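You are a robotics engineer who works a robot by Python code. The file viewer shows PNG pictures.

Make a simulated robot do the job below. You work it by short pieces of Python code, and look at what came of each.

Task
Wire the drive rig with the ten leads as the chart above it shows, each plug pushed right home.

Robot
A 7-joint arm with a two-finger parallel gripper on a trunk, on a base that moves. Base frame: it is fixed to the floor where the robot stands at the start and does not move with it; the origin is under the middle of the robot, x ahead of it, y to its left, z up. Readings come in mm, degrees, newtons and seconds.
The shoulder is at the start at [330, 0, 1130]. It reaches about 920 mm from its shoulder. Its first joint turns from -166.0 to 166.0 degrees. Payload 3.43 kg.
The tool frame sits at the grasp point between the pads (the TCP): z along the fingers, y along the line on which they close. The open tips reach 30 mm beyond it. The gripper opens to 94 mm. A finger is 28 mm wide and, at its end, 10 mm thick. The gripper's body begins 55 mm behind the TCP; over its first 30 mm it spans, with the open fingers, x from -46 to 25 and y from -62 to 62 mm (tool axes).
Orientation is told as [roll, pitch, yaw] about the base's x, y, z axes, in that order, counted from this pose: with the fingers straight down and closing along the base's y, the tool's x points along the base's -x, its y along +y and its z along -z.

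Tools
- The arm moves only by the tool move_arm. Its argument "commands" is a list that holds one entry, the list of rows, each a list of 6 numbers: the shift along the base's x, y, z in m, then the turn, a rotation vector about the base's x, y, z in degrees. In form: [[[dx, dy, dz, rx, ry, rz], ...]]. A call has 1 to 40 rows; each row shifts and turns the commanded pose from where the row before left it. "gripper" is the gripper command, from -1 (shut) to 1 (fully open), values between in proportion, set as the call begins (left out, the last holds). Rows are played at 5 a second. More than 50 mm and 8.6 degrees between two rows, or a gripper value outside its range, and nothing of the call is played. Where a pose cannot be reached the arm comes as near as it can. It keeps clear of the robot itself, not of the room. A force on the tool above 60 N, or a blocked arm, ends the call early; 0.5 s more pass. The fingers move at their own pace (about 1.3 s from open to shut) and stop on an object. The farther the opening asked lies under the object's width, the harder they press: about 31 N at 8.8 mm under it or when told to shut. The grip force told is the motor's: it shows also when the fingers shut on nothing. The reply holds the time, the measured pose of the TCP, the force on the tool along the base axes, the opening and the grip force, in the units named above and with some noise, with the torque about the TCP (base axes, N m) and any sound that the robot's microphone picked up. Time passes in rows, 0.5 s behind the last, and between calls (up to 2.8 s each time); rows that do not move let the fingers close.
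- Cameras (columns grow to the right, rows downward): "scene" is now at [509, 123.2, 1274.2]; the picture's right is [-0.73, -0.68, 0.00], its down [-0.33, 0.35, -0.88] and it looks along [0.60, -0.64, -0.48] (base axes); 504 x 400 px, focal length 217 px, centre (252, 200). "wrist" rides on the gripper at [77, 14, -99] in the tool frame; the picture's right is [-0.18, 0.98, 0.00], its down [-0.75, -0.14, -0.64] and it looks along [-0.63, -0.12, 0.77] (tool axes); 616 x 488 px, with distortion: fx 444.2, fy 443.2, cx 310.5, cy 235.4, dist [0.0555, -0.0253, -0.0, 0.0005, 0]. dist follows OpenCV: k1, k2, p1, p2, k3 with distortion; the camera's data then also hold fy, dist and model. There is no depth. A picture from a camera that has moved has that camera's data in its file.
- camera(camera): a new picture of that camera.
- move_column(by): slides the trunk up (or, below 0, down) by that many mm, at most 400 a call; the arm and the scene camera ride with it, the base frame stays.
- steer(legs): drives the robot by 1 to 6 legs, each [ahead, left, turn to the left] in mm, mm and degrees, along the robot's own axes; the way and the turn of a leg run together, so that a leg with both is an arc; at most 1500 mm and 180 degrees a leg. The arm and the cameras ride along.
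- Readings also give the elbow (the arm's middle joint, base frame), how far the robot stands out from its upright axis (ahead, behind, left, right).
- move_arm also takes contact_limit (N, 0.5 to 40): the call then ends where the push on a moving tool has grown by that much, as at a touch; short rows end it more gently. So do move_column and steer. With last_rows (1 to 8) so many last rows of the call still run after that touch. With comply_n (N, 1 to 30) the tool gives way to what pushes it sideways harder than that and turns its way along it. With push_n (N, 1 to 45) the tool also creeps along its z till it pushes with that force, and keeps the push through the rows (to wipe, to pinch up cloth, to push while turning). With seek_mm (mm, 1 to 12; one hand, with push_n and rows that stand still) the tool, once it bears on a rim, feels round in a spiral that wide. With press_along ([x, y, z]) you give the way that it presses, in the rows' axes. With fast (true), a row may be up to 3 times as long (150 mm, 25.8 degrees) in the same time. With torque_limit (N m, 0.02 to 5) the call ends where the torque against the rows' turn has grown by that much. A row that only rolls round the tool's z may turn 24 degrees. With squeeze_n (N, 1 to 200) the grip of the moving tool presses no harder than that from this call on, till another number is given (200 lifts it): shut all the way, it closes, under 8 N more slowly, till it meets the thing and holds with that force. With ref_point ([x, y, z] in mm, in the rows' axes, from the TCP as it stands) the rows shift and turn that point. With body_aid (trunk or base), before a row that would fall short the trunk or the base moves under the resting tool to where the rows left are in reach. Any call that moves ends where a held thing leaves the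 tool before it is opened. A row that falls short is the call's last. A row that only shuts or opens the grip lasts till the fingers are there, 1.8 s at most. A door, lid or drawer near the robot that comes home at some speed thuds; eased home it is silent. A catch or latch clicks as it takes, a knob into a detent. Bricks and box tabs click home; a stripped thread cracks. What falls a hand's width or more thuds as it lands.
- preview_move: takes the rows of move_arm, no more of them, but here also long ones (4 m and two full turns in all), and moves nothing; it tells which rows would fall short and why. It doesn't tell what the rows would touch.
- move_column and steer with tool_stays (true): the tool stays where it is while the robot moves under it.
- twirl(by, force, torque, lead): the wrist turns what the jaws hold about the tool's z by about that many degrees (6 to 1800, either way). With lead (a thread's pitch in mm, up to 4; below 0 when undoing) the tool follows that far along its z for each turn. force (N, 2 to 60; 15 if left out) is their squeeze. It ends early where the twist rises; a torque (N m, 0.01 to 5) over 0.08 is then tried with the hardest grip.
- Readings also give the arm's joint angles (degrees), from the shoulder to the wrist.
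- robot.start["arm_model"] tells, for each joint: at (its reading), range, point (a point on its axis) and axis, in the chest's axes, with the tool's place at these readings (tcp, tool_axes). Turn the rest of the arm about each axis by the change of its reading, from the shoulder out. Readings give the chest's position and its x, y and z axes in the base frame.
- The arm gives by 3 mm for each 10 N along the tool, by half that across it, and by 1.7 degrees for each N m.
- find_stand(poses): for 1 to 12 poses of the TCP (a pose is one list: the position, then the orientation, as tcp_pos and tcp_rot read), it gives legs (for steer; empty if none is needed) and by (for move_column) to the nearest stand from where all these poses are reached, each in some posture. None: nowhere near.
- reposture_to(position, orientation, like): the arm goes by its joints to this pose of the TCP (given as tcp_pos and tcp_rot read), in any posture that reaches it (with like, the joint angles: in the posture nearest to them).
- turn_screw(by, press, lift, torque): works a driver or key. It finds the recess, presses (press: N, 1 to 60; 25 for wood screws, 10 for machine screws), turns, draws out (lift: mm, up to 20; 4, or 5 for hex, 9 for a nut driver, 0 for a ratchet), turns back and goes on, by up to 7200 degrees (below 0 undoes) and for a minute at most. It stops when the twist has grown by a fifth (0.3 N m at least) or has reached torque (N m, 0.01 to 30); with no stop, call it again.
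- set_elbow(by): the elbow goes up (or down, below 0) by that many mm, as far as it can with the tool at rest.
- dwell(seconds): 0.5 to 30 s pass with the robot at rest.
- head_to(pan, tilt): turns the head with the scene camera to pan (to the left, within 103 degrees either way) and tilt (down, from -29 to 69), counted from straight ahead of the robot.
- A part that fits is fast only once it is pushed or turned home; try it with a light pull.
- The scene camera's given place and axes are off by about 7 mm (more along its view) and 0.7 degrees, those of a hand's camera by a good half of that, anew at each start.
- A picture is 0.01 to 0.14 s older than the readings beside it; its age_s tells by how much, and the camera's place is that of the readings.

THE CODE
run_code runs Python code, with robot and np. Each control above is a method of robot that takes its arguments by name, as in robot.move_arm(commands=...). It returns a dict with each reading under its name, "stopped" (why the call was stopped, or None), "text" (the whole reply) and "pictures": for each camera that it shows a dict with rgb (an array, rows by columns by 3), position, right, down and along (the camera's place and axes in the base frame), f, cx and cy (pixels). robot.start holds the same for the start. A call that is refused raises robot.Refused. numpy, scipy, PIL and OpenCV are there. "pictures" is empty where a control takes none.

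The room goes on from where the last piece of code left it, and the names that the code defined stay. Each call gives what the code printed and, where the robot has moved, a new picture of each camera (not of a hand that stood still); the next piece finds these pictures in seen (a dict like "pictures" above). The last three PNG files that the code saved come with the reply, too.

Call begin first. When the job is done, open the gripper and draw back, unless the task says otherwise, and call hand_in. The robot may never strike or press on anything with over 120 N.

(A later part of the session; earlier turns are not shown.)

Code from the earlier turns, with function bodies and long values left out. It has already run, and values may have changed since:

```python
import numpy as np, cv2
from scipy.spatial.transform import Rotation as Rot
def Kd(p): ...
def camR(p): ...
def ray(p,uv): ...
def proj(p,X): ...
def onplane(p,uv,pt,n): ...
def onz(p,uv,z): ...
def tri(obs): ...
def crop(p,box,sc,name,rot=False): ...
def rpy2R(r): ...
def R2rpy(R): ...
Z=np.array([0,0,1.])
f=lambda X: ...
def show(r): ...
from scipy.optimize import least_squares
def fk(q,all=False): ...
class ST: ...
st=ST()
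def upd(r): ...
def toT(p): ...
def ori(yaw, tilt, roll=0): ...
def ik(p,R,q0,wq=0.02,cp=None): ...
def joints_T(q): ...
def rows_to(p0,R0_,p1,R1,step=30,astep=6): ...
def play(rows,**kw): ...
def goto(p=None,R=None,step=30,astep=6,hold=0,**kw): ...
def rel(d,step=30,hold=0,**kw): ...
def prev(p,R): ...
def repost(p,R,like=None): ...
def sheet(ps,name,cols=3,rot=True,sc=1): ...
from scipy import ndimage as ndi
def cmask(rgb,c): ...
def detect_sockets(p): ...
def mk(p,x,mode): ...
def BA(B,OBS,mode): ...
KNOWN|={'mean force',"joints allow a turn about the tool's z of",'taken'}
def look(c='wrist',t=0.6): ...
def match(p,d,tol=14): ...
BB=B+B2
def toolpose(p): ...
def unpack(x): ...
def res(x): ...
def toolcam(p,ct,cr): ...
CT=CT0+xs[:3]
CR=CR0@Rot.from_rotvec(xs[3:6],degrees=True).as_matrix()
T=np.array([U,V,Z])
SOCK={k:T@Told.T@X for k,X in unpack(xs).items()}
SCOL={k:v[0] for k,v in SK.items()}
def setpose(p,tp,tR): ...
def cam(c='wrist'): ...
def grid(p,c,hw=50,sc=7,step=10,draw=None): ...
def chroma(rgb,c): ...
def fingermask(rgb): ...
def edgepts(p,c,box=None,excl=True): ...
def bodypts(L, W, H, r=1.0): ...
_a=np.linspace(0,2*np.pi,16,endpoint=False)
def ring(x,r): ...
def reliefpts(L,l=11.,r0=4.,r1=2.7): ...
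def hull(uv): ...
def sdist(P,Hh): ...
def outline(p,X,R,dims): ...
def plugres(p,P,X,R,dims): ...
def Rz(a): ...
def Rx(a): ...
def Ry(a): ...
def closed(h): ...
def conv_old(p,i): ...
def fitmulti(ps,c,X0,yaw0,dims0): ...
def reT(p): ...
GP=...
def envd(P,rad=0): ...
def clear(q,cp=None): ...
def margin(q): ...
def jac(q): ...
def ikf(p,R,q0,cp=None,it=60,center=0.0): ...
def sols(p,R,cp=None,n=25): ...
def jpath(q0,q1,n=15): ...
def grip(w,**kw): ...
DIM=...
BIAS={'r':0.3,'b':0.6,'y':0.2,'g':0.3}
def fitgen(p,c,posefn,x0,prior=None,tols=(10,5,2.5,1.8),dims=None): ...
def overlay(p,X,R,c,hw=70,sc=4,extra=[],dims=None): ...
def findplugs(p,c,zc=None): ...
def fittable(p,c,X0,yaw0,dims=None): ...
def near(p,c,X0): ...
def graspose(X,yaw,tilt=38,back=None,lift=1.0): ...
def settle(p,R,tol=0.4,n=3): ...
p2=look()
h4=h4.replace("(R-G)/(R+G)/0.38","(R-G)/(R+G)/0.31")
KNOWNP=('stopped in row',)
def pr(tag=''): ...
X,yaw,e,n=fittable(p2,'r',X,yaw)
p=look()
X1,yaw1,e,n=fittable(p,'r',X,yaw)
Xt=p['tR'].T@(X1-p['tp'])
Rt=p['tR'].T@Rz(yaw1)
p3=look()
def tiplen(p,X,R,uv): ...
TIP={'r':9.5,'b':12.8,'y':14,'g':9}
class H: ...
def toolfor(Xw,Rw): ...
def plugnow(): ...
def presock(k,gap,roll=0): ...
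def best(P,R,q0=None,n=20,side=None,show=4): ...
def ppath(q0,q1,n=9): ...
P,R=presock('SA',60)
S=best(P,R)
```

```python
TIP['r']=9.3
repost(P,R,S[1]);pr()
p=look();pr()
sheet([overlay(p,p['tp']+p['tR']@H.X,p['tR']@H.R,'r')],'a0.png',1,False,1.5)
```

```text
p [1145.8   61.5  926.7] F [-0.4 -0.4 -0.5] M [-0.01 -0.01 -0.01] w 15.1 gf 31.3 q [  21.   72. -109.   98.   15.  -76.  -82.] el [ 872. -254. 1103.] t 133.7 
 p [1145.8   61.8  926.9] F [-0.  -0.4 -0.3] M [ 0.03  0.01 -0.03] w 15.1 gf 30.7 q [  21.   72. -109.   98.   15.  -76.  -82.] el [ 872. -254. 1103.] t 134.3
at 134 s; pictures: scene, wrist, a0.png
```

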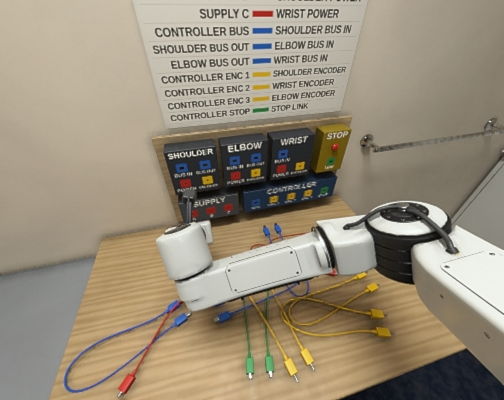

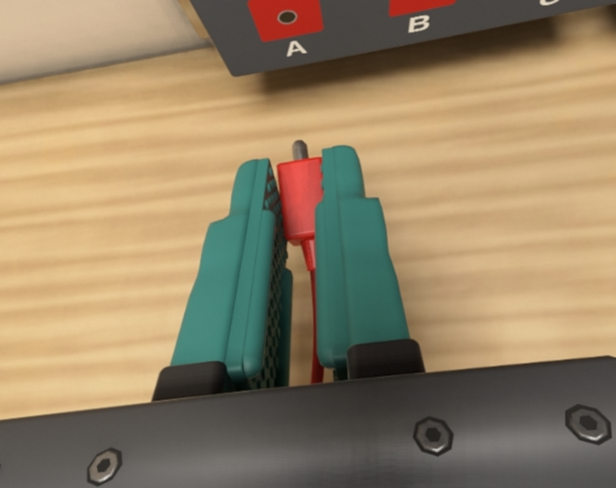

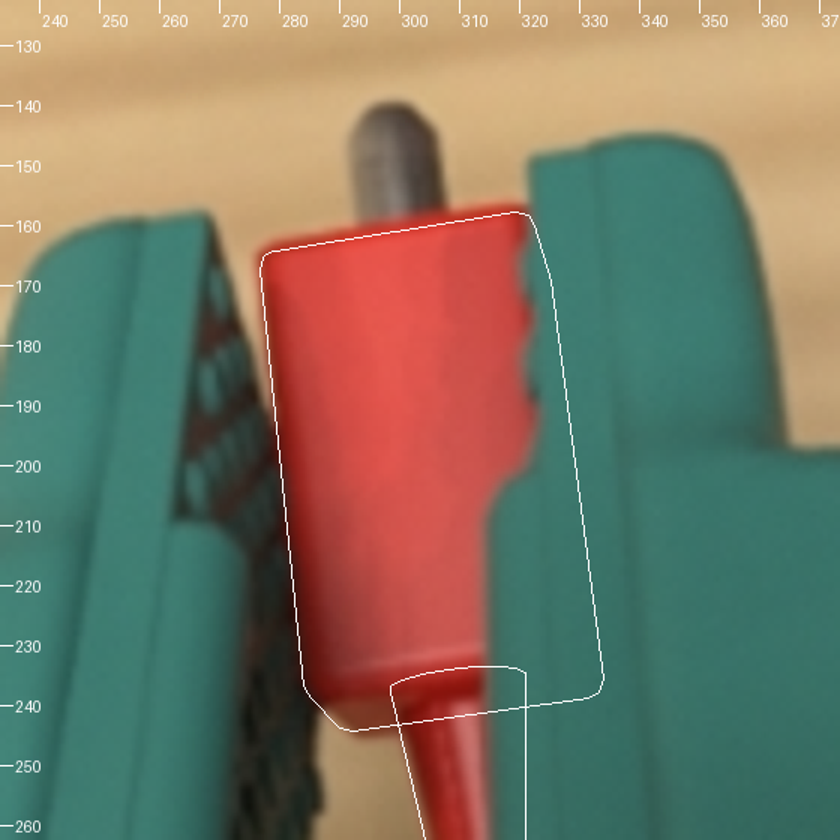

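```python
h7=r'''
def smask(rgb,c):
    hsv=cv2.cvtColor(rgb,cv2.COLOR_RGB2HSV).astype(int);h,s,v=hsv[...,0],hsv[...,1],hsv[...,2]
    if c=='r': return ((h<6)|(h>172))&(s>130)&(v>70)
    if c=='y': return (h>16)&(h<36)&(s>130)&(v>110)
    if c=='b': return (h>98)&(h<118)&(s>130)&(v>90)
    if c=='g': return (h>55)&(h<76)&(s>130)&(v>70)
HOLE={'r':(3.9,3.9),'y':(2.9,2.9),'b':(7.6,5.6),'g':(7.4,3.9)}
def rectify(p,cen,half=20,k=8):
    g=np.arange(-half*k,half*k+1)/k
    vv,zz=np.meshgrid(-g,-g)
    X=np.stack([np.full_like(vv,cen[0]),cen[1]+vv,cen[2]+zz],-1).reshape(-1,3)
    uv=proj(p,X).reshape(len(g),len(g),2).astype(np.float32)
    return cv2.remap(p['rgb'],uv[...,0],uv[...,1],cv2.INTER_CUBIC)
def sockdet(p,keys=None):
    out={}
    for k in (keys or SOCK):
        Xc=camR(p).T@(SOCK[k]-p['position'])
        if Xc[2]<40 or abs(Xc[0]/Xc[2])>.7 or abs(Xc[1]/Xc[2])>.55: continue
        uv=proj(p,SOCK[k])
        if not(6<uv[0]<610 and 5<uv[1]<420): continue
        K_=6;hf=16;im=rectify(p,SOCK[k],hf,K_);m=smask(im,SCOL[k])
        m=ndi.binary_opening(m,iterations=1)
        lab,n=ndi.label(~m);c=hf*K_;bestk=None
        a,b=HOLE[SCOL[k]];A=(np.pi if SCOL[k] in'ry' else 4)*a*b
        for i,sl in enumerate(ndi.find_objects(lab)):
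            if sl[0].start==0 or sl[1].start==0 or sl[0].stop==2*c+1 or sl[1].stop==2*c+1: continue
            mm=ndi.binary_fill_holes(lab==i+1);yy,xx=np.nonzero(mm);ar=len(yy)/K_**2
            if not .5*A<ar<1.6*A: continue
            d=np.array([0,-(xx.mean()-c)/K_,-(yy.mean()-c)/K_])
            if np.linalg.norm(d)<7: bestk=(proj(p,SOCK[k]+d),d[1:],ar,np.ptp(xx)/K_,np.ptp(yy)/K_)
        if bestk: out[k]=bestk
    return out
def refine(p,det,sp=0.5,sr=0.08):
    if not det: return dict(p),np.zeros(6)
    X=np.array([SOCK[k] for k in det]);uv=np.array([d[0] for d in det.values()])
    def mkp(e): return setpose(dict(p),p['tp']+e[:3],p['tR']@Rot.from_rotvec(e[3:],degrees=True).as_matrix())
    s=least_squares(lambda e:np.r_[(proj(mkp(e),X)-uv).ravel()/0.3,e[:3]/sp,e[3:]/sr],np.zeros(6),loss='soft_l1')
    return mkp(s.x),s.x
def fithand(p,upd_=True,verbose=True):
    q=toolcam(p,CT,CR);X0,R0_=H.X0,H.R0
    piv=X0+R0_@[-19,0,0]
    def fn(x):
        dR=R0_@Rot.from_euler('yz',x[3:5],degrees=True).as_matrix()@R0_.T
        return piv+dR@(X0-piv)+R0_@x[:3],dR@R0_
    x,X,R,e,n=fitgen(q,H.c,fn,H.x,prior=lambda x:x/np.array([3,.5,.25,3,1.])*1.5,tols=(6,3,2,1.8))
    if verbose: print('hand',x,round(e,2),n)
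    if upd_: H.X,H.R,H.x=X,R,x
    return x,X,R
def tippts(c):
    L=TIP[c]
    if c=='r': return np.vstack([ring(0,2.7),ring(L-1.5,2.7),ring(L,1.5)])
    if c=='y': return np.vstack([ring(0,1.75),ring(L-1.5,1.75),ring(L,.8)])
    w,h=TIPWH[c]
    return np.array([[x,sy*(w/2-d),sz*(h/2-d)] for x,d in((0,0),(L-1.5,0),(L,1.5)) for sy in(1,-1) for sz in(1,-1)])
TIPWH={'b':(7.5,12),'g':(4,12)}
def hview(p,k=None,hw=70,sc=4):
    X=p['tp']+p['tR']@H.X;R=p['tR']@H.R
    ex=[(closed(hull(proj(p,X+tippts(H.c)@R.T))),'cyan')]
    if k:
        t=(SOCK[k][0]-X[0])/R[0,0];ex+=[([proj(p,X+R[:,0]*t)],'cyan'),([proj(p,SOCK[k])],'magenta')]
    return grid(p,proj(p,X+R@[0,0,0]),hw,sc,draw=[(closed(h),'white') for h in outline(p,X,R,DIM[H.c])]+ex)
def measure(k,fit=True):
    p=look();det=sockdet(p);q,e=refine(p,det)
    if fit: fithand(p)
    X=q['tp']+q['tR']@H.X;R=q['tR']@H.R;tip=X+R[:,0]*TIP[H.c]
    print('seen',{a:d[1].round(1).tolist() for a,d in det.items()},'corr',e[:3],'tip-sock',(tip-SOCK[k]).round(2),'ypr',Rot.from_matrix(R).as_euler('ZYX',degrees=True).round(1))
    return q,tip-SOCK[k],R
'''
open('h7.py','w').write(h7);exec(h7)
H.X0,H.R0,H.x=Xt,Rt,np.zeros(5)
fithand(p3,False);fithand(p)
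P,R=presock('SA',8);goto(P,R,step=15,hold=1);pr()
q,d,Rw=measure('SA');print(sockdet(q))
sheet([hview(q,'SA')],'a0.png',1,False,1.5)
```

```text
hand [ 0.11 -0.21  0.01  1.56 -0.04] 0.51 177
hand [ 0.41 -0.2   0.03 -0.1   0.38] 0.62 186
 p [1195.9   62.2  913.5] F [-1.4  0.2 -0.7] M [-0.04 -0.01  0.  ] w 15.1 gf 30.9 q [  17.   72. -108.   85.   17.  -67.  -84.] el [ 878. -231. 1105.] t 135.6 
hand [ 0.76 -0.12  0.07 -0.55  0.36] 0.58 182
seen {'SA': [-0.1, 0.5], 'SB': [0.0, 0.2]} corr [-0.14  0.01 -0.08] tip-sock [-8.97  0.49  0.45] ypr [ 0.2 -0.6  0. ]
{'SA': (array([296.5 , 114.88]), array([-0.03,  0.09]), 49.083333333333336, np.float64(7.666666666666667), np.float64(7.833333333333333)), 'SB': (array([456.61,  86.37]), array([-0.02, -0.07]), 48.388888888888886, np.float64(7.833333333333333), np.float64(7.833333333333333))}
at 136 s; pictures: scene, wrist, a0.png
```

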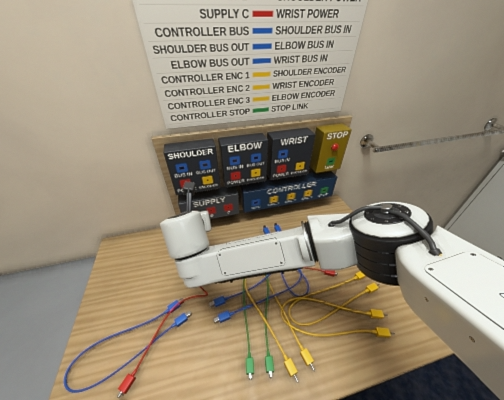

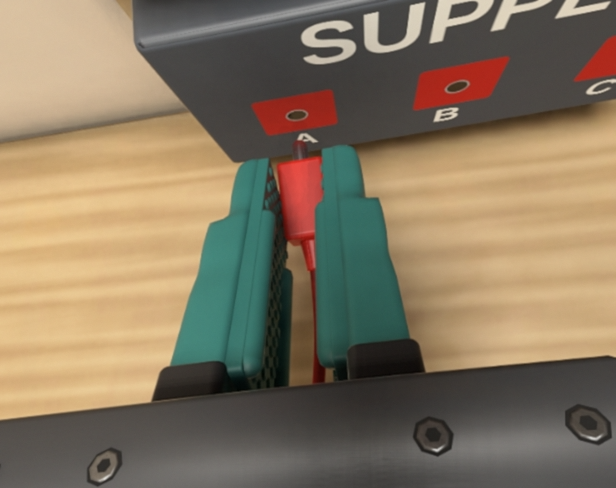

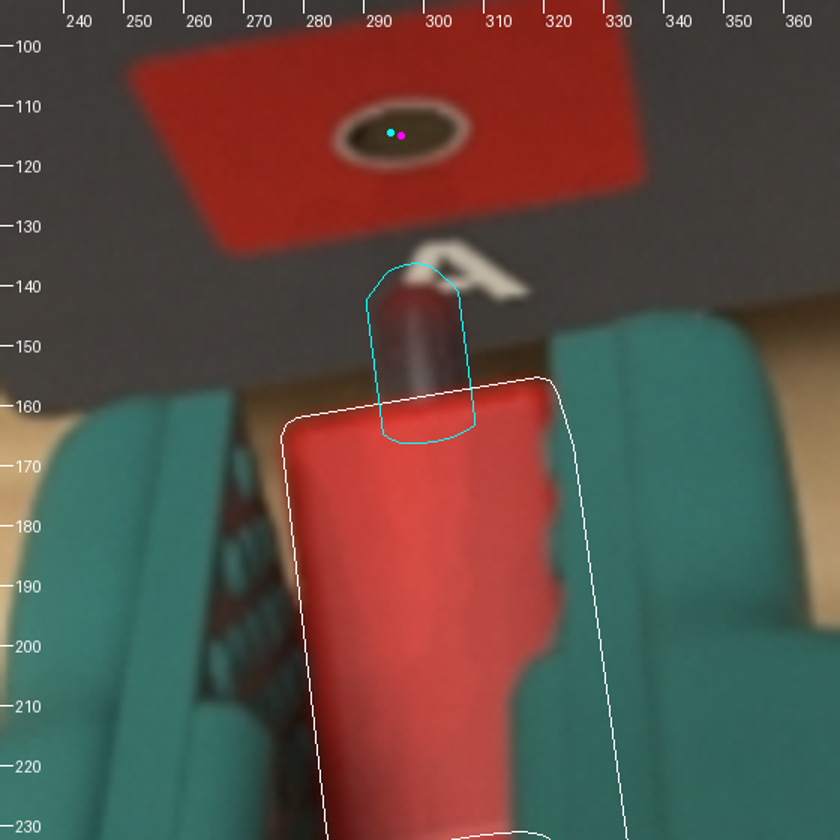

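```python
def meanF():
    return T@np.array(st.r.get('mean force',st.r['force']))
off=q['tp']-q['rp']   # camera-refined tool place minus reading
def depth(k): 
    X,R=plugnow();return X+off+R[:,0]*TIP[H.c]-SOCK[k]
rel([6,-d[1],-d[2]],step=3,hold=2);print(depth('SA'),meanF())
q,d,Rw=measure('SA');off=q['tp']-q['rp']
rel([0,-d[1],-d[2]],hold=2)
for i in range(14):
    rel([1.5,0,0],hold=3);F=meanF()
    print(depth('SA').round(2),F.round(1),st.M.round(2),[f'{k}:{v}' for k,v in st.r.items() if k not in KNOWN])
    if abs(F[0])>9: break
p=look()
sheet([hview(q,'SA'),hview(p,'SA')],'a0.png',2,False,1.5)
```

```text
[-4.53 -1.18  0.72] [-0.17  0.03  0.16]
hand [ 0.68 -0.09  0.06 -1.49  0.39] 0.6 186
seen {'SA': [-0.8, -0.2], 'SB': [-1.1, -0.5]} corr [ 0.29  0.86 -0.26] tip-sock [-3.38 -0.13  1.24] ypr [ 0.3 -1.5  0. ]
[ 0.46 -0.47 -0.37] [-0.  -0.3 -0.2] [ 0.05  0.02 -0.02] []
[1.1  0.41 0.23] [-0.1  0.1 -0.5] [-0.   -0.02  0.04] []
[ 1.95  2.01 -0.64] [-0.   0.5 -0.7] [0.05 0.05 0.02] []
[ 3.71  0.79 -0.8 ] [-1.7  0.8 -3.4] [0.01 0.28 0.01] []
[ 5.05  0.9  -1.22] [-3.1  0.5 -3. ] [0.02 0.22 0.02] []
[ 6.46 -0.61 -1.72] [-5.2 -0.2 -2.4] [ 0.    0.25 -0.03] []
[ 6.96  0.98 -0.38] [-5.6  0.9 -2.5] [0.01 0.23 0.05] []
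[ 6.97  0.18 -0.65] [-7.9 -0.1 -1.9] [-0.    0.23  0.01] []
[6.72 0.74 0.27] [-10.1  -0.8  -1.5] [-0.    0.32  0.  ] []
at 148 s; pictures: scene, wrist, a0.png
```

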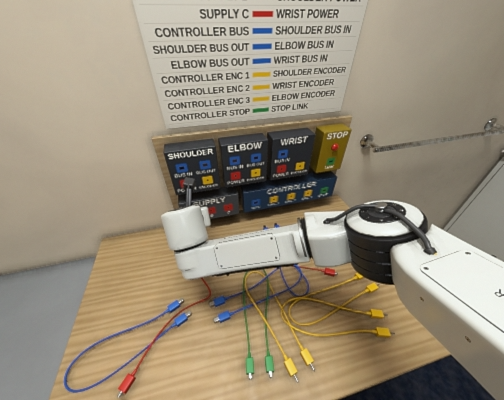

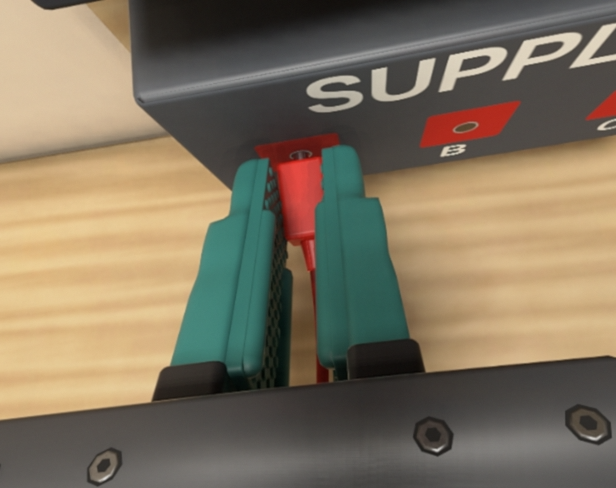

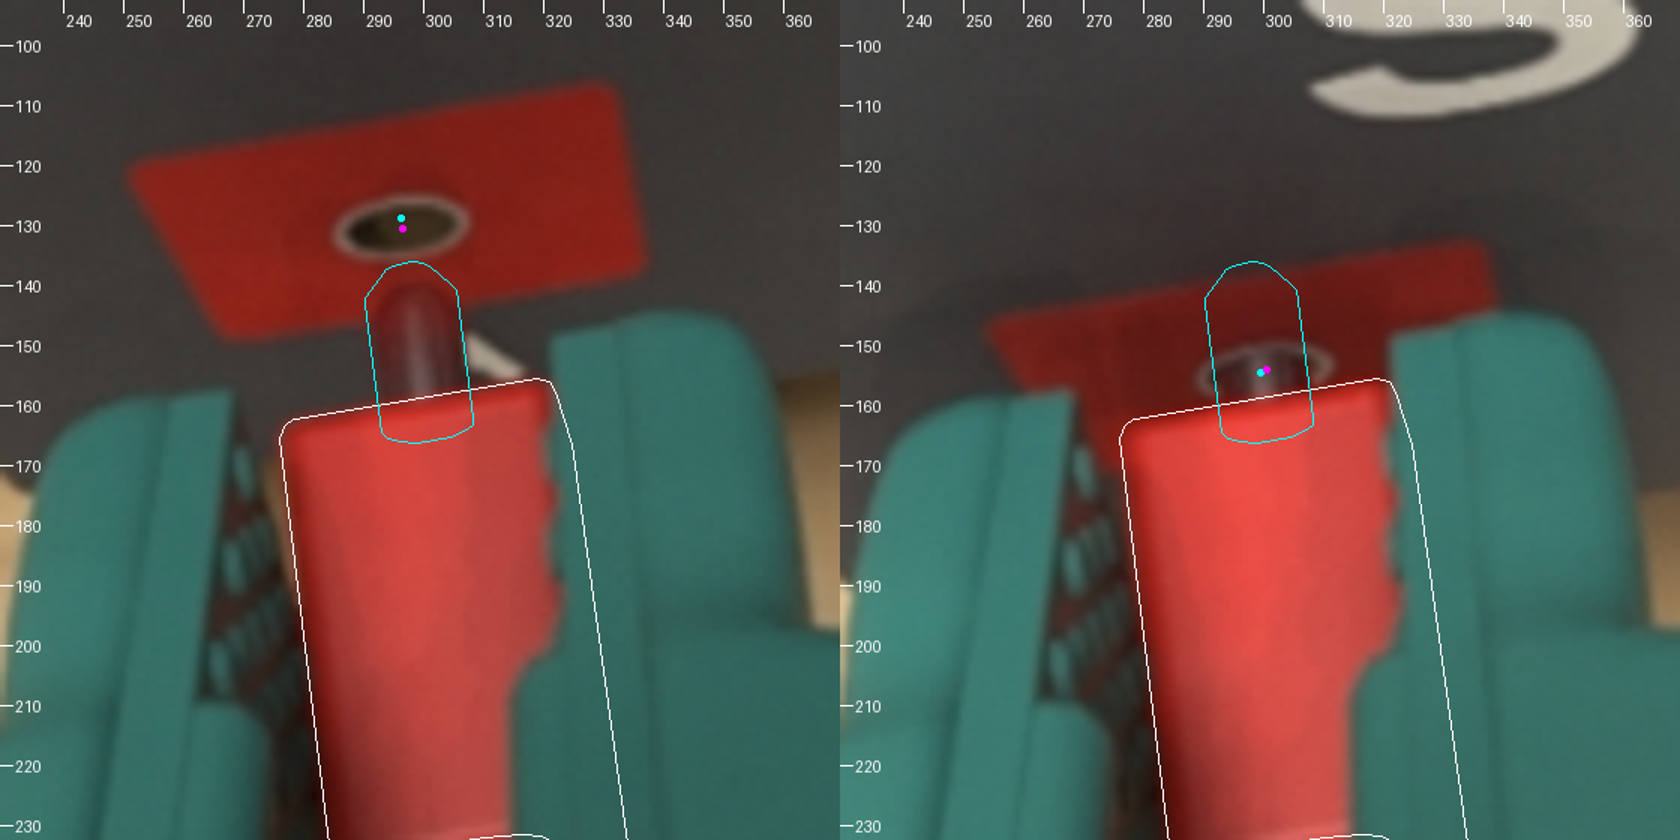

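```python
rel([0,0,-0.5],hold=2);print(meanF())
G=[]
for i in range(9):
    rel([1.5,0,0],hold=3);F=meanF()
    p=cam();det=sockdet(p,['SB']);G.append(hview(p,'SA',40,5))
    print(depth('SA').round(2),F.round(1),st.M.round(2),[f'{k}:{v}' for k,v in st.r.items() if k not in KNOWN],det.get('SB',[0])[0])
    if abs(F[0])>22: break
sheet(G,'a0.png',3,False,1.3)
```

```text
[-9.99 -0.98 -0.34]
[ 9.39  1.43 -1.2 ] [-9.7 -0.2 -0.5] [-0.03  0.21  0.  ] [] [466.33 133.19]
[12.06  0.82 -0.4 ] [-9.  -0.4 -0.3] [-0.    0.2   0.03] ['heard:snap'] [467.56 138.81]
[12.53  0.82 -0.48] [-10.7  -0.5  -0.1] [-0.03  0.21 -0.06] [] [467.93 139.99]
[12.97  0.95 -0.93] [-13.8  -1.4   0.6] [-0.05  0.24 -0.05] [] [467.82 139.97]
[12.9   1.07 -1.06] [-20.6  -3.6   1.1] [-0.06  0.28 -0.15] [] [467.97 139.99]
[13.    1.09 -0.96] [-23.7  -3.8   1.7] [-0.06  0.37 -0.12] [] [468.16 140.12]
at 154 s; pictures: scene, wrist, a0.png
```

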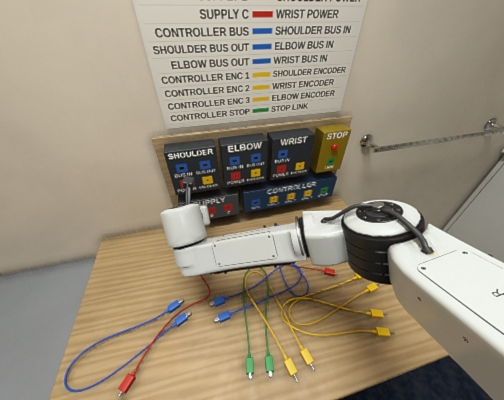

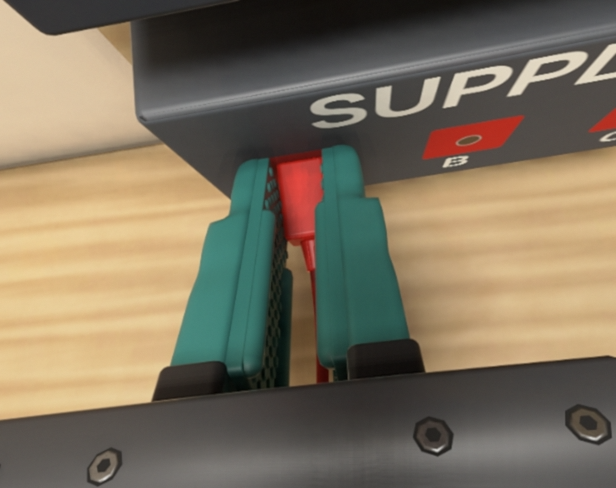

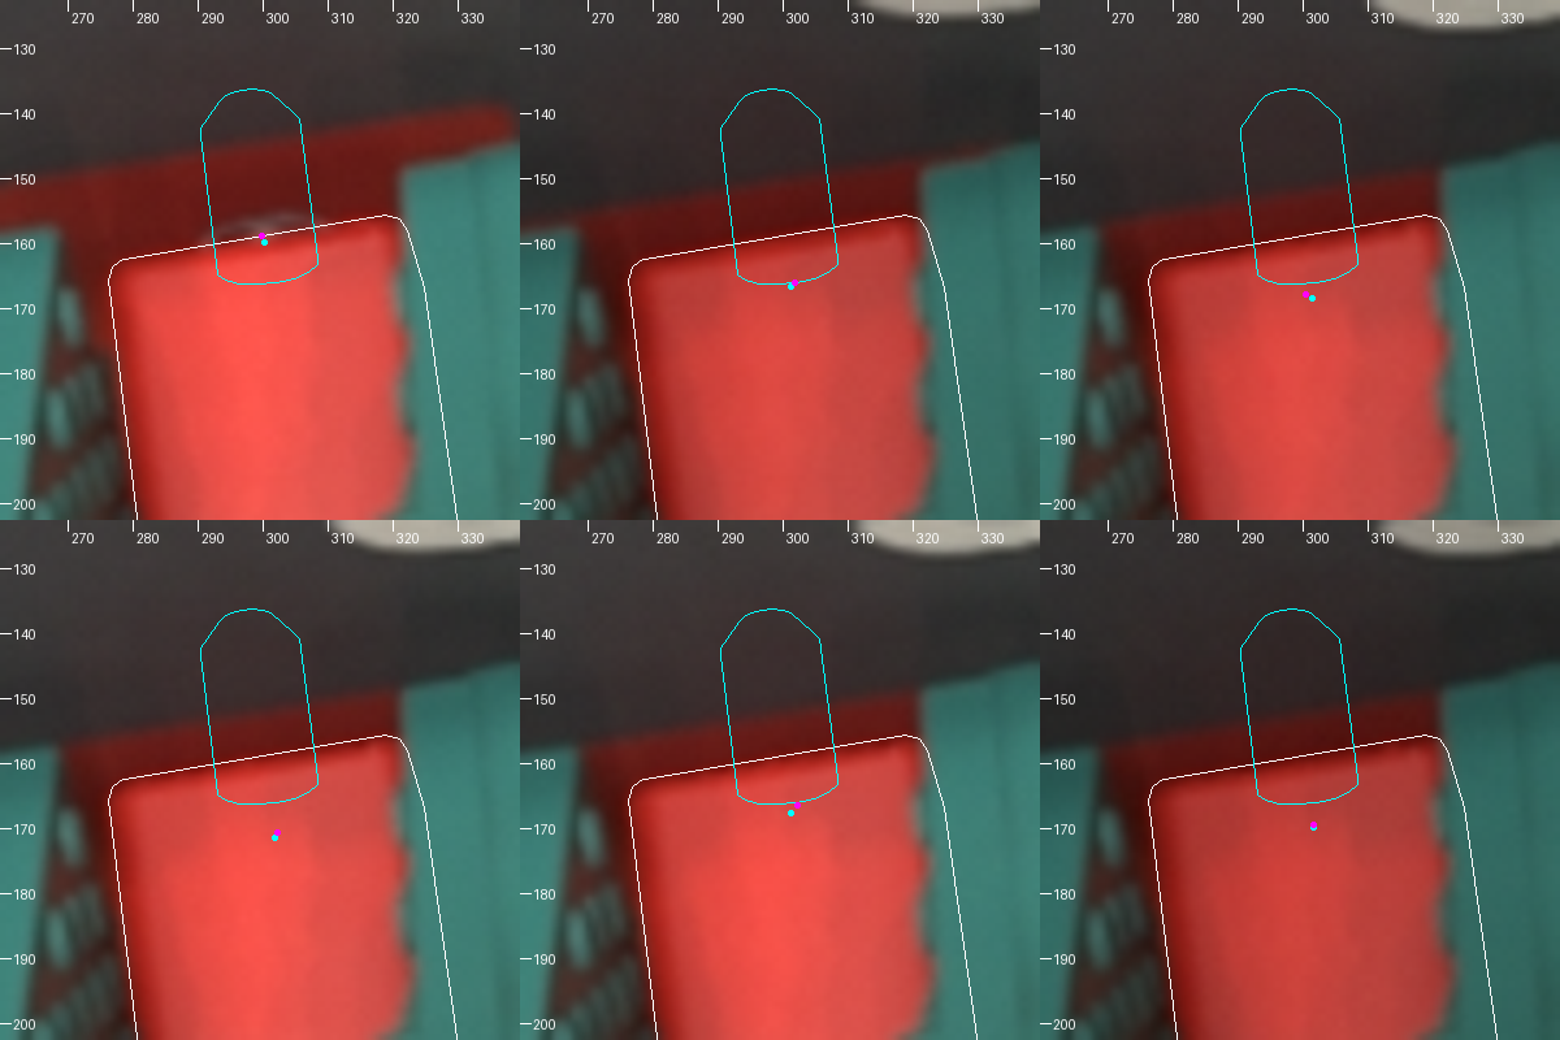

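```python
q,d,Rw=measure('SA',fit=False)
def unload(n=6,tol=1.5):
    for i in range(n):
        F=meanF()
        if np.linalg.norm(F)<tol: break
        rel(np.clip(F*0.28,-4,4),hold=3)
    print('unloaded',meanF().round(1))
unload()
q,d,Rw=measure('SA',fit=False)
grip(30);pr()
pa=look()
rel(-st.R[:,2]*25+[0,0,8],step=10);pb=look();pr()
sheet([grid(pa,(300,170),80,5),grid(pb,(300,110),80,5)],'a0.png',2,False)
```

```text
seen {'SB': [0.1, 1.6]} corr [-0.49  0.32 -0.22] tip-sock [11.1   0.43 -0.59] ypr [ 0.2 -0.6 -0.1]
unloaded [-0.5  0.7  1. ]
seen {'SB': [-0.3, 0.4]} corr [-0.11  0.39 -0.13] tip-sock [11.03  0.42 -0.38] ypr [ 0.3 -1.5  0. ]
 p [1216.    62.3  911.8] F [-0.6 -0.1  0.5] M [-0.04  0.01 -0.01] w 29.8 gf 0.1 q [  15.   72. -107.   80.   18.  -64.  -86.] el [ 880. -219. 1104.] t 160.1 
 p [1197.2   62.1  934.4] F [0.1 0.4 0.7] M [0.02 0.01 0.01] w 29.8 gf 0.2 q [  18.   74. -106.   87.   18.  -69.  -86.] el [ 881. -230. 1114.] t 162.4
at 162 s; pictures: scene, wrist, a0.png
```

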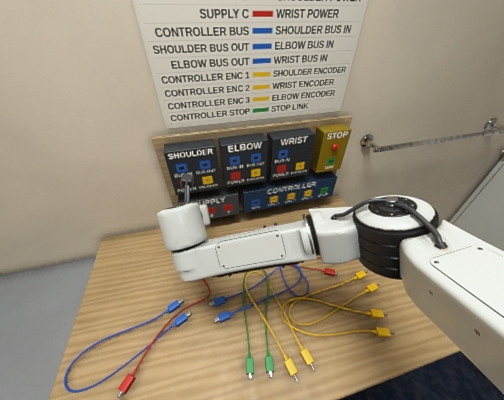

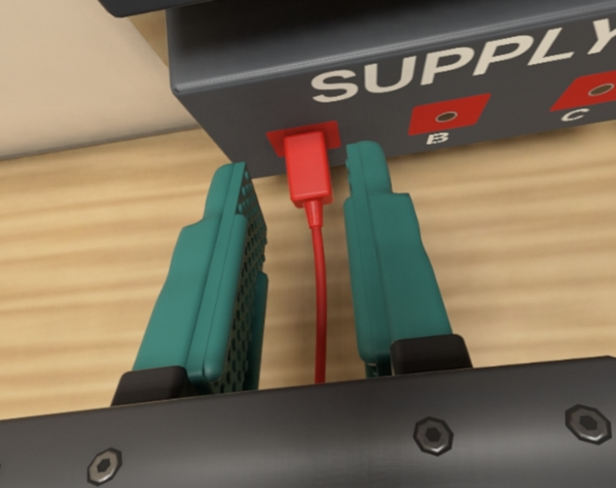

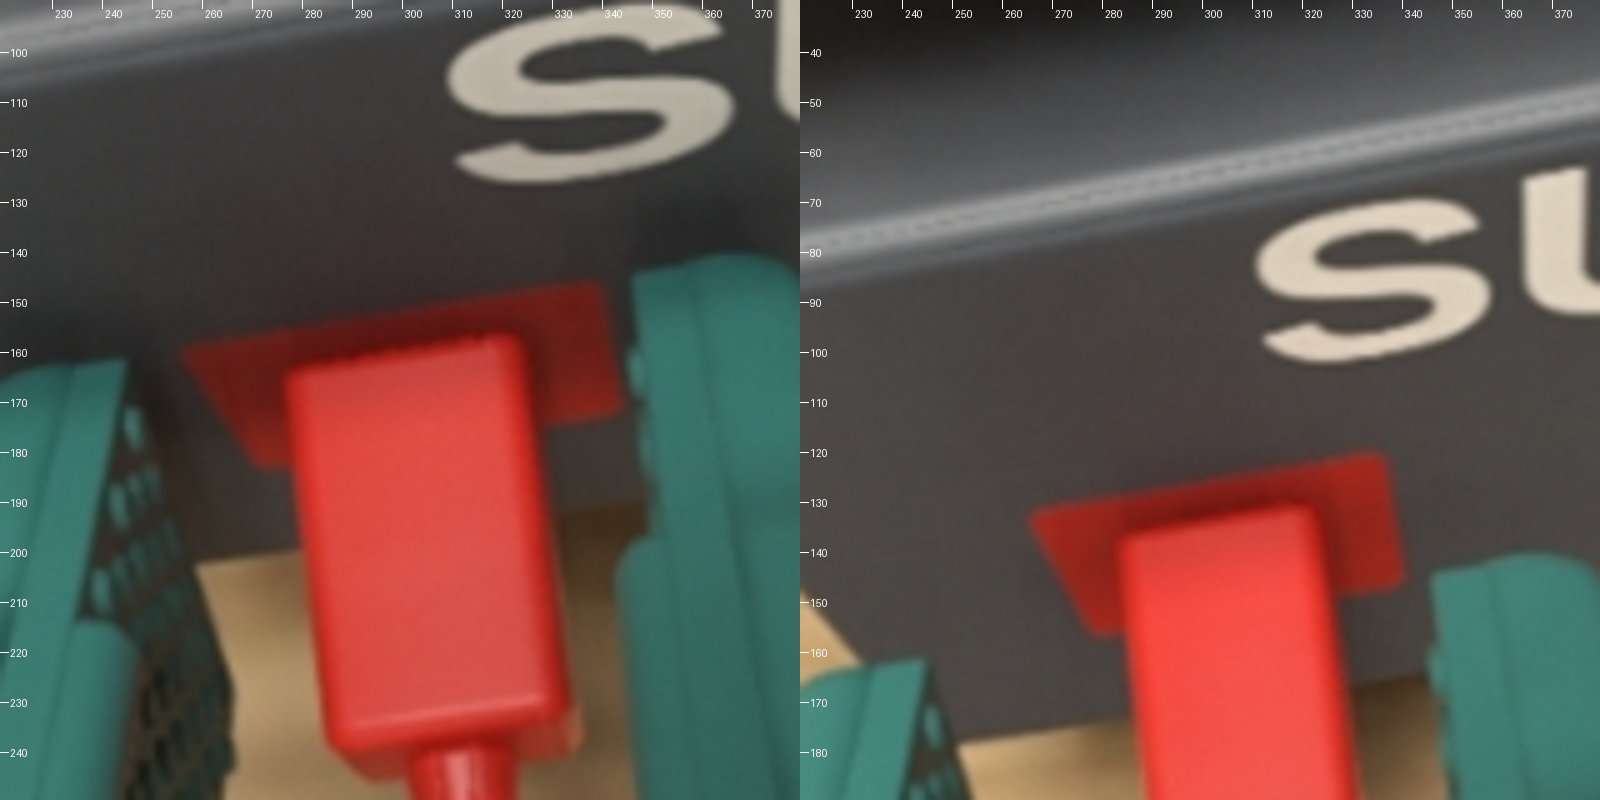

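```python
DONE={'SA':'R1'}
rel([-60,0,50],gripper=1);pr()
goto([1040,120,950],ori(0,50));p=look();pr()
for t in findplugs(p,'b'): print(t)
goto([1060,-250,1050],ori(0,50));pr()
upd(robot.head_to(pan=-25,tilt=48));s=look('scene')
crop(p,(0,0,616,488),2,'a0.png');crop(s,(0,60,504,400),3,'a1.png')
```

```text
p [1136.9   62.7  984.2] F [0.6 0.1 0.6] M [ 0.01 -0.01 -0.02] w 93.8 gf 0.1 q [  22.   76. -105.  104.   20.  -81.  -84.] el [ 878. -259. 1135.] t 163.6 
 p [1038.8  122.2  950.4] F [ 0.1 -0.7 -0.7] M [-0.01  0.02  0.  ] w 93.8 gf 0.0 q [  15.   72. -103.  111.   29.  -92.  -80.] el [ 878. -219. 1103.] t 165.5 
(array([1021.43,  125.96,  807.3 ]), np.float64(-67.0922123613987), [np.int64(0), np.int64(5)])
(array([985.13, 109.41, 807.3 ]), np.float64(-66.56882210052696), [np.int64(0), np.int64(5)])
 p [1058.7 -252.3 1049.8] F [0.6 0.7 0. ] M [0.02 0.02 0.  ] w 93.8 gf 0.1 q [  71.   84.  -98.  131.   44.  -70. -112.] el [ 692. -499. 1188.] t 168.5
at 170 s; pictures: scene, wrist, a0.png, a1.png
```

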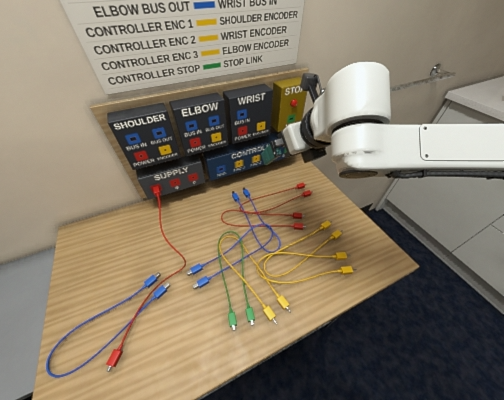

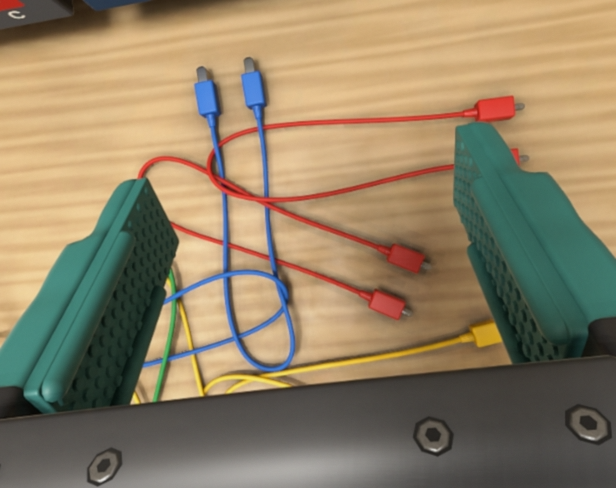

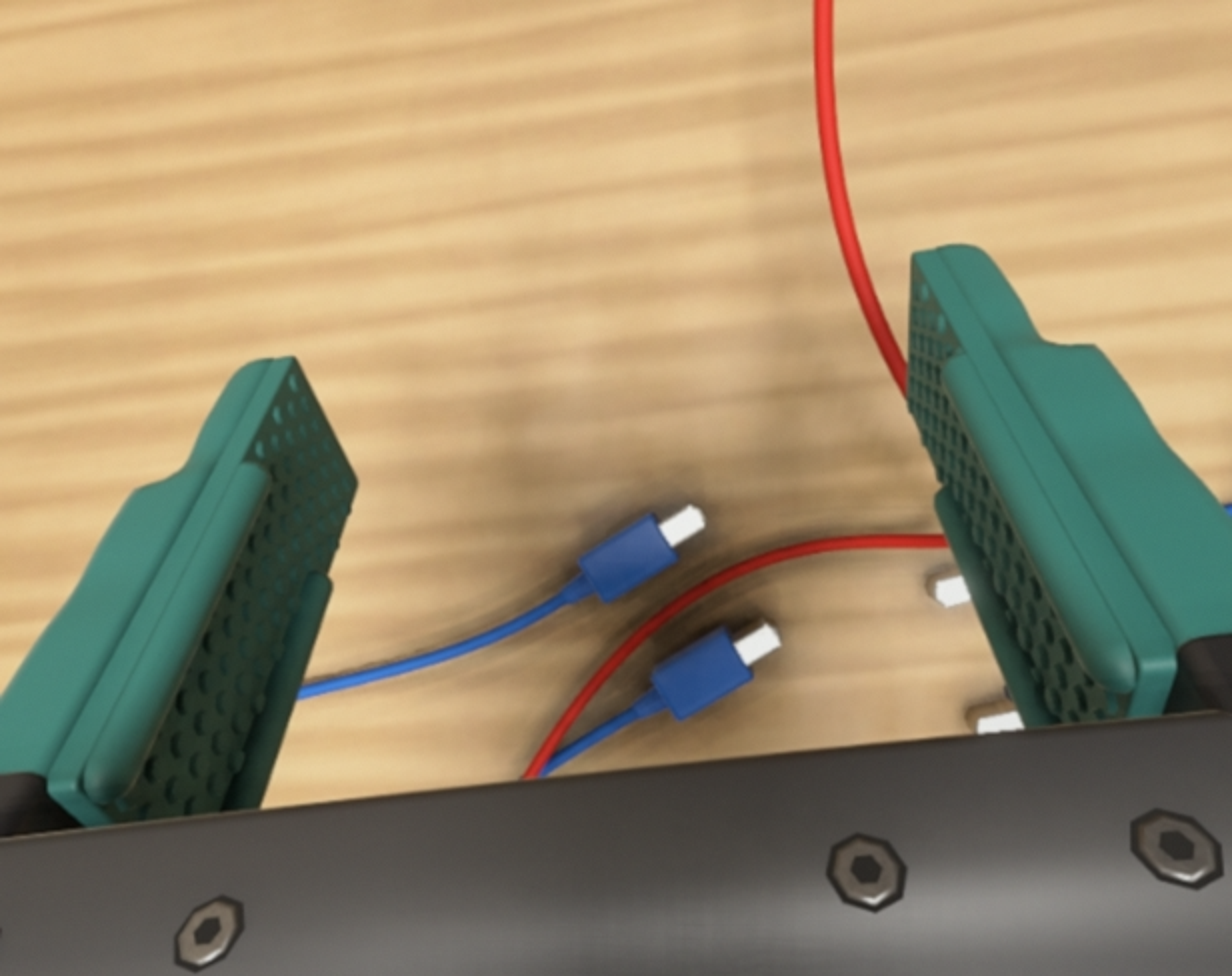

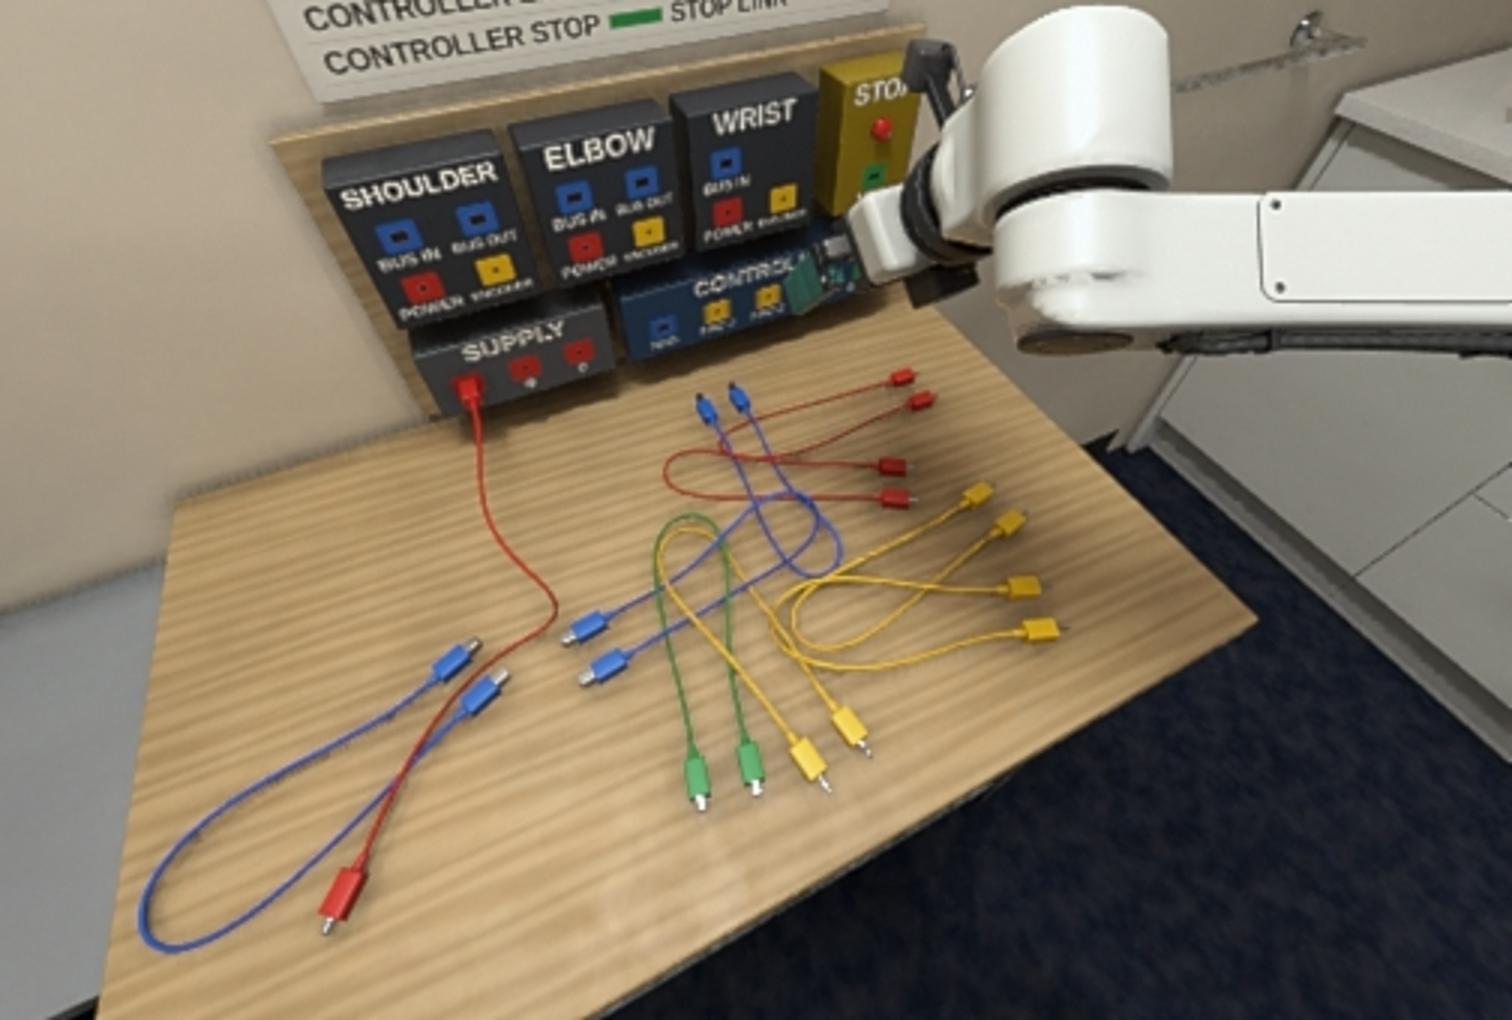

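```python
a,b,pts,ax=fk(st.q,True);pts=pts@st.cR.T+st.cp;ax=ax@st.cR.T
w=pts[5];print(w,ax[5],ax[4],np.linalg.norm(w-s['position']))
dr=[]
for r_,col in((60,'red'),(80,'yellow'),(100,'cyan')):
    v=w-s['position'];v/=np.linalg.norm(v);e1=np.cross(v,Z);e1/=np.linalg.norm(e1);e2=np.cross(v,e1)
    dr.append((closed(proj(s,w+r_*(np.outer(np.cos(_a),e1)+np.outer(np.sin(_a),e2)))),col))
dr.append((proj(s,np.array([w-80*ax[5],w+80*ax[5]])),'green'));dr.append((proj(s,np.array([pts[3],w,st.p])),'blue'))
sheet([grid(s,proj(s,w),100,5,draw=dr)],'a0.png',1,False)
BBn=[conv_old(BB[i],i) for i in range(len(BB))]
G=[]
for i,k in((5,'EO'),(6,'CB'),(12,'SI'),(18,'LK'),(8,'CS'),(14,'EE')):
    print(k,sockdet(BBn[i],[k]));G.append(rectify(BBn[i],SOCK[k],20,10))
sheet(G,'a1.png',3,False)
```

```text
[ 927.68 -251.46 1208.33] [ 0.71 -0.36  0.6 ] [ 0.48  0.88 -0.04] 351.0520772119957
EO {'EO': (array([315.74, 328.13]), array([ 0.05, -0.06]), 176.77777777777777, np.float64(15.333333333333334), np.float64(11.666666666666666))}
CB {'CB': (array([353.28, 146.46]), array([-0.07, -0.02]), 178.38888888888889, np.float64(15.333333333333334), np.float64(11.666666666666666))}
SI {'SI': (array([218.4 ,  40.23]), array([ 0.04, -0.17]), 166.94444444444446, np.float64(15.0), np.float64(11.333333333333334))}
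LK {'LK': (array([322.42,  40.12]), array([ 0.02, -0.14]), 125.19444444444444, np.float64(15.5), np.float64(8.166666666666666))}
CS {'CS': (array([253.11, 181.84]), array([-0.04,  0.03]), 139.38888888888889, np.float64(16.5), np.float64(8.666666666666666))}
EE {'EE': (array([443.86,  48.38]), array([ 0.01, -0.05]), 26.86111111111111, np.float64(5.666666666666667), np.float64(5.666666666666667))}
at 170 s; pictures: a0.png, a1.png
```

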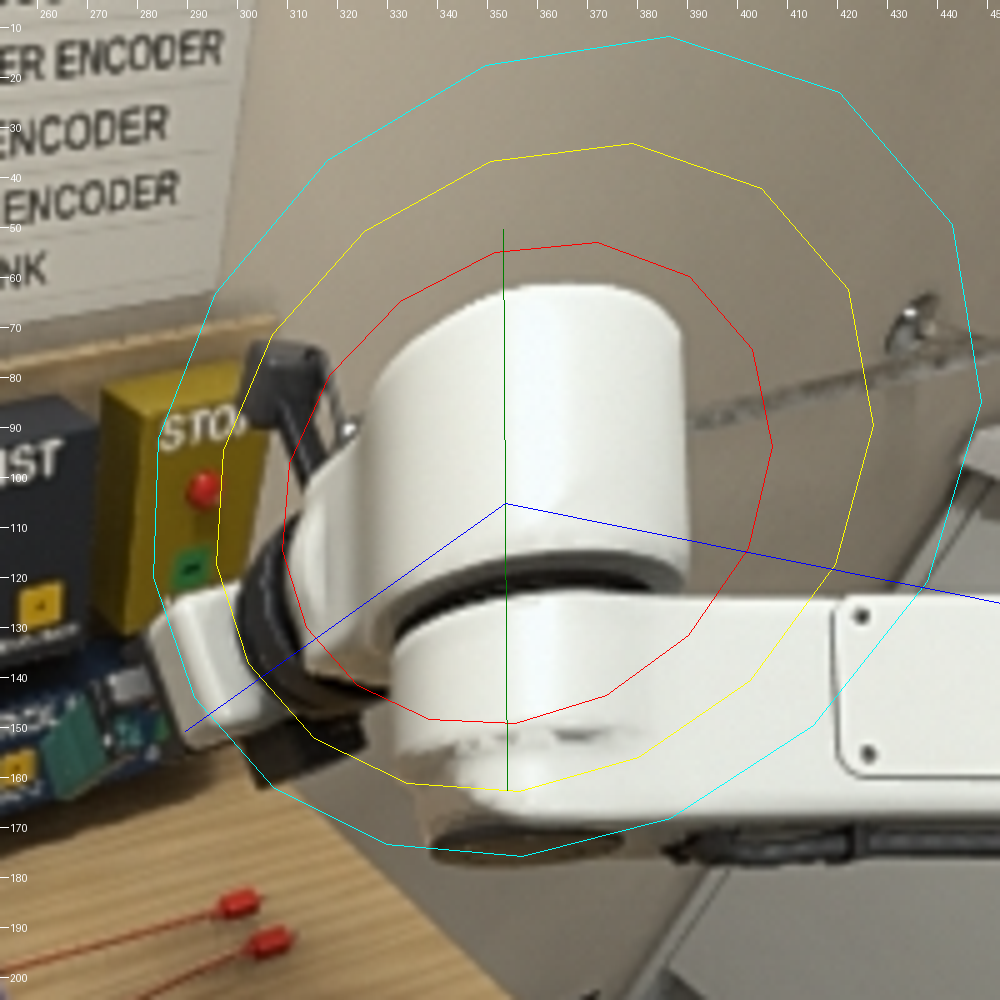

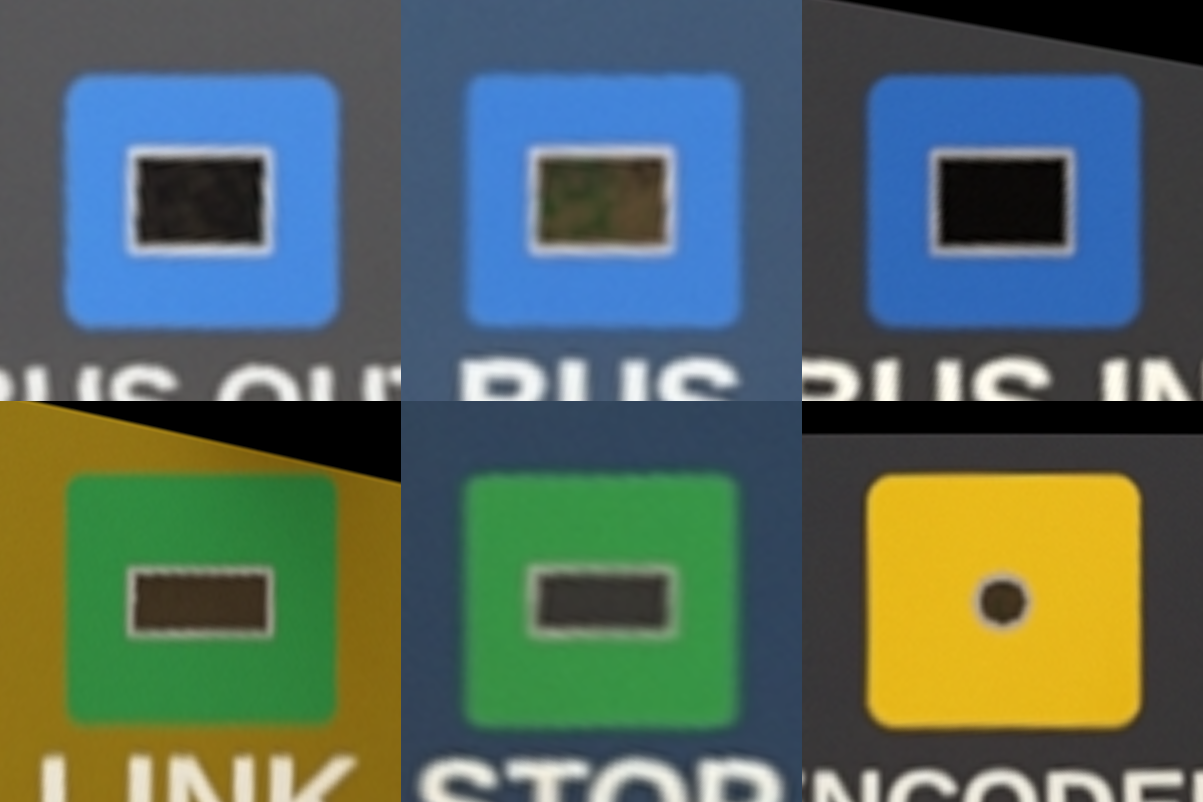

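```python
h8=r'''
def armpts(q,cp=None):
    cp=st.cp if cp is None else cp
    a,b,pts,ax=fk(q,True);pts=pts@st.cR.T+cp;ax=ax@st.cR.T;a=st.cR@a+cp;b=st.cR@b
    w=pts[5];e1=ax[4];e2=np.cross(ax[5],e1);c=np.outer(np.cos(_a[::2]),e1)+np.outer(np.sin(_a[::2]),e2)
    drum=np.vstack([w+52*ax[5]+45*c,w-100*ax[5]+45*c])
    fore=np.vstack([w-t*e1-o*ax[5]+s*e2 for t in(70,140,210) for o in(20,105) for s in(-42,42)])
    return a,b,pts,ax,np.vstack([drum,fore])
def clear(q,cp=None):
    a,b,pts,ax,P=armpts(q,cp)
    t=np.linspace(0,1,5)[:,None]
    d1=min(envd(P).min(),envd(pts[3]+t*.4*(pts[5]-pts[3]),70).min());d2=envd(pts[1]+t*(pts[3]-pts[1]),75).min();d3=envd(a+GP@b.T).min()
    return min(d1,d2),d3
'''
open('h8.py','w').write(h8);exec(h8)
X,yaw=np.array([1021.4,126,807.3]),-67
P,R=graspose(X,yaw);print('pick');S=best(P,R,n=40,show=6)
H.c='b';H.R=R.T@Rz(yaw);H.X=R.T@(X-P)
for roll in(90,-90):
    P2,R2=presock('CB',-12,roll);print(roll,P2,R2[:,2]);S2=best(P2,R2,n=40,show=6)
```

```text
pick
[ -28.   79. -129.   58.   81. -100.  -21.] 316 [79. 28.]
[ -28.   79. -129.   58.   81. -100.  -21.] 316 [79. 28.]
[-72.  58.  70.  58.  75.  86.  90.] 364 [60. 28.]
[-71.  71.  95.  54.  49.  75.  98.] 375 [60. 28.]
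[ -32.   77. -120.   29. -109.   99.  133.] 379 [72. 28.]
[-66.  79. 116.  48.  24.  70. 108.] 379 [63. 28.]
90 [1213.35 -162.18  888.51] [ 0.79  0.62 -0.  ]
[  51.   62. -111.   77.   64.   25.  -90.] 161 [46. 27.]
[  51.   61. -111.   77.   63.   24.  -89.] 162 [45. 27.]
[  52.   61. -110.   77.   61.   24.  -88.] 166 [43. 27.]
[ 52.  52. -82.  70. 157. -21. 164.] 550 [27. 26.]
-90 [1213.35 -116.18  888.51] [ 0.79 -0.62 -0.  ]
[ 12.  37. -50.  73. 120.  75.  -7.] 277 [31. 27.]
[ 11.  36. -49.  73. 119.  75.  -8.] 278 [31. 27.]
[ -2.  30. -24.  74. 107.  65. -12.] 300 [29. 27.]
[-53.  45.  68.  71.  52.  30.  -3.] 368 [35. 27.]
[-53.  52.  79.  67.  27.  28.  13.] 389 [28. 27.]
[ -52.   64.  116.   72.  123.  -31. -101.] 402 [26. 27.]
at 170 s; pictures: none, as the robot has not moved
```

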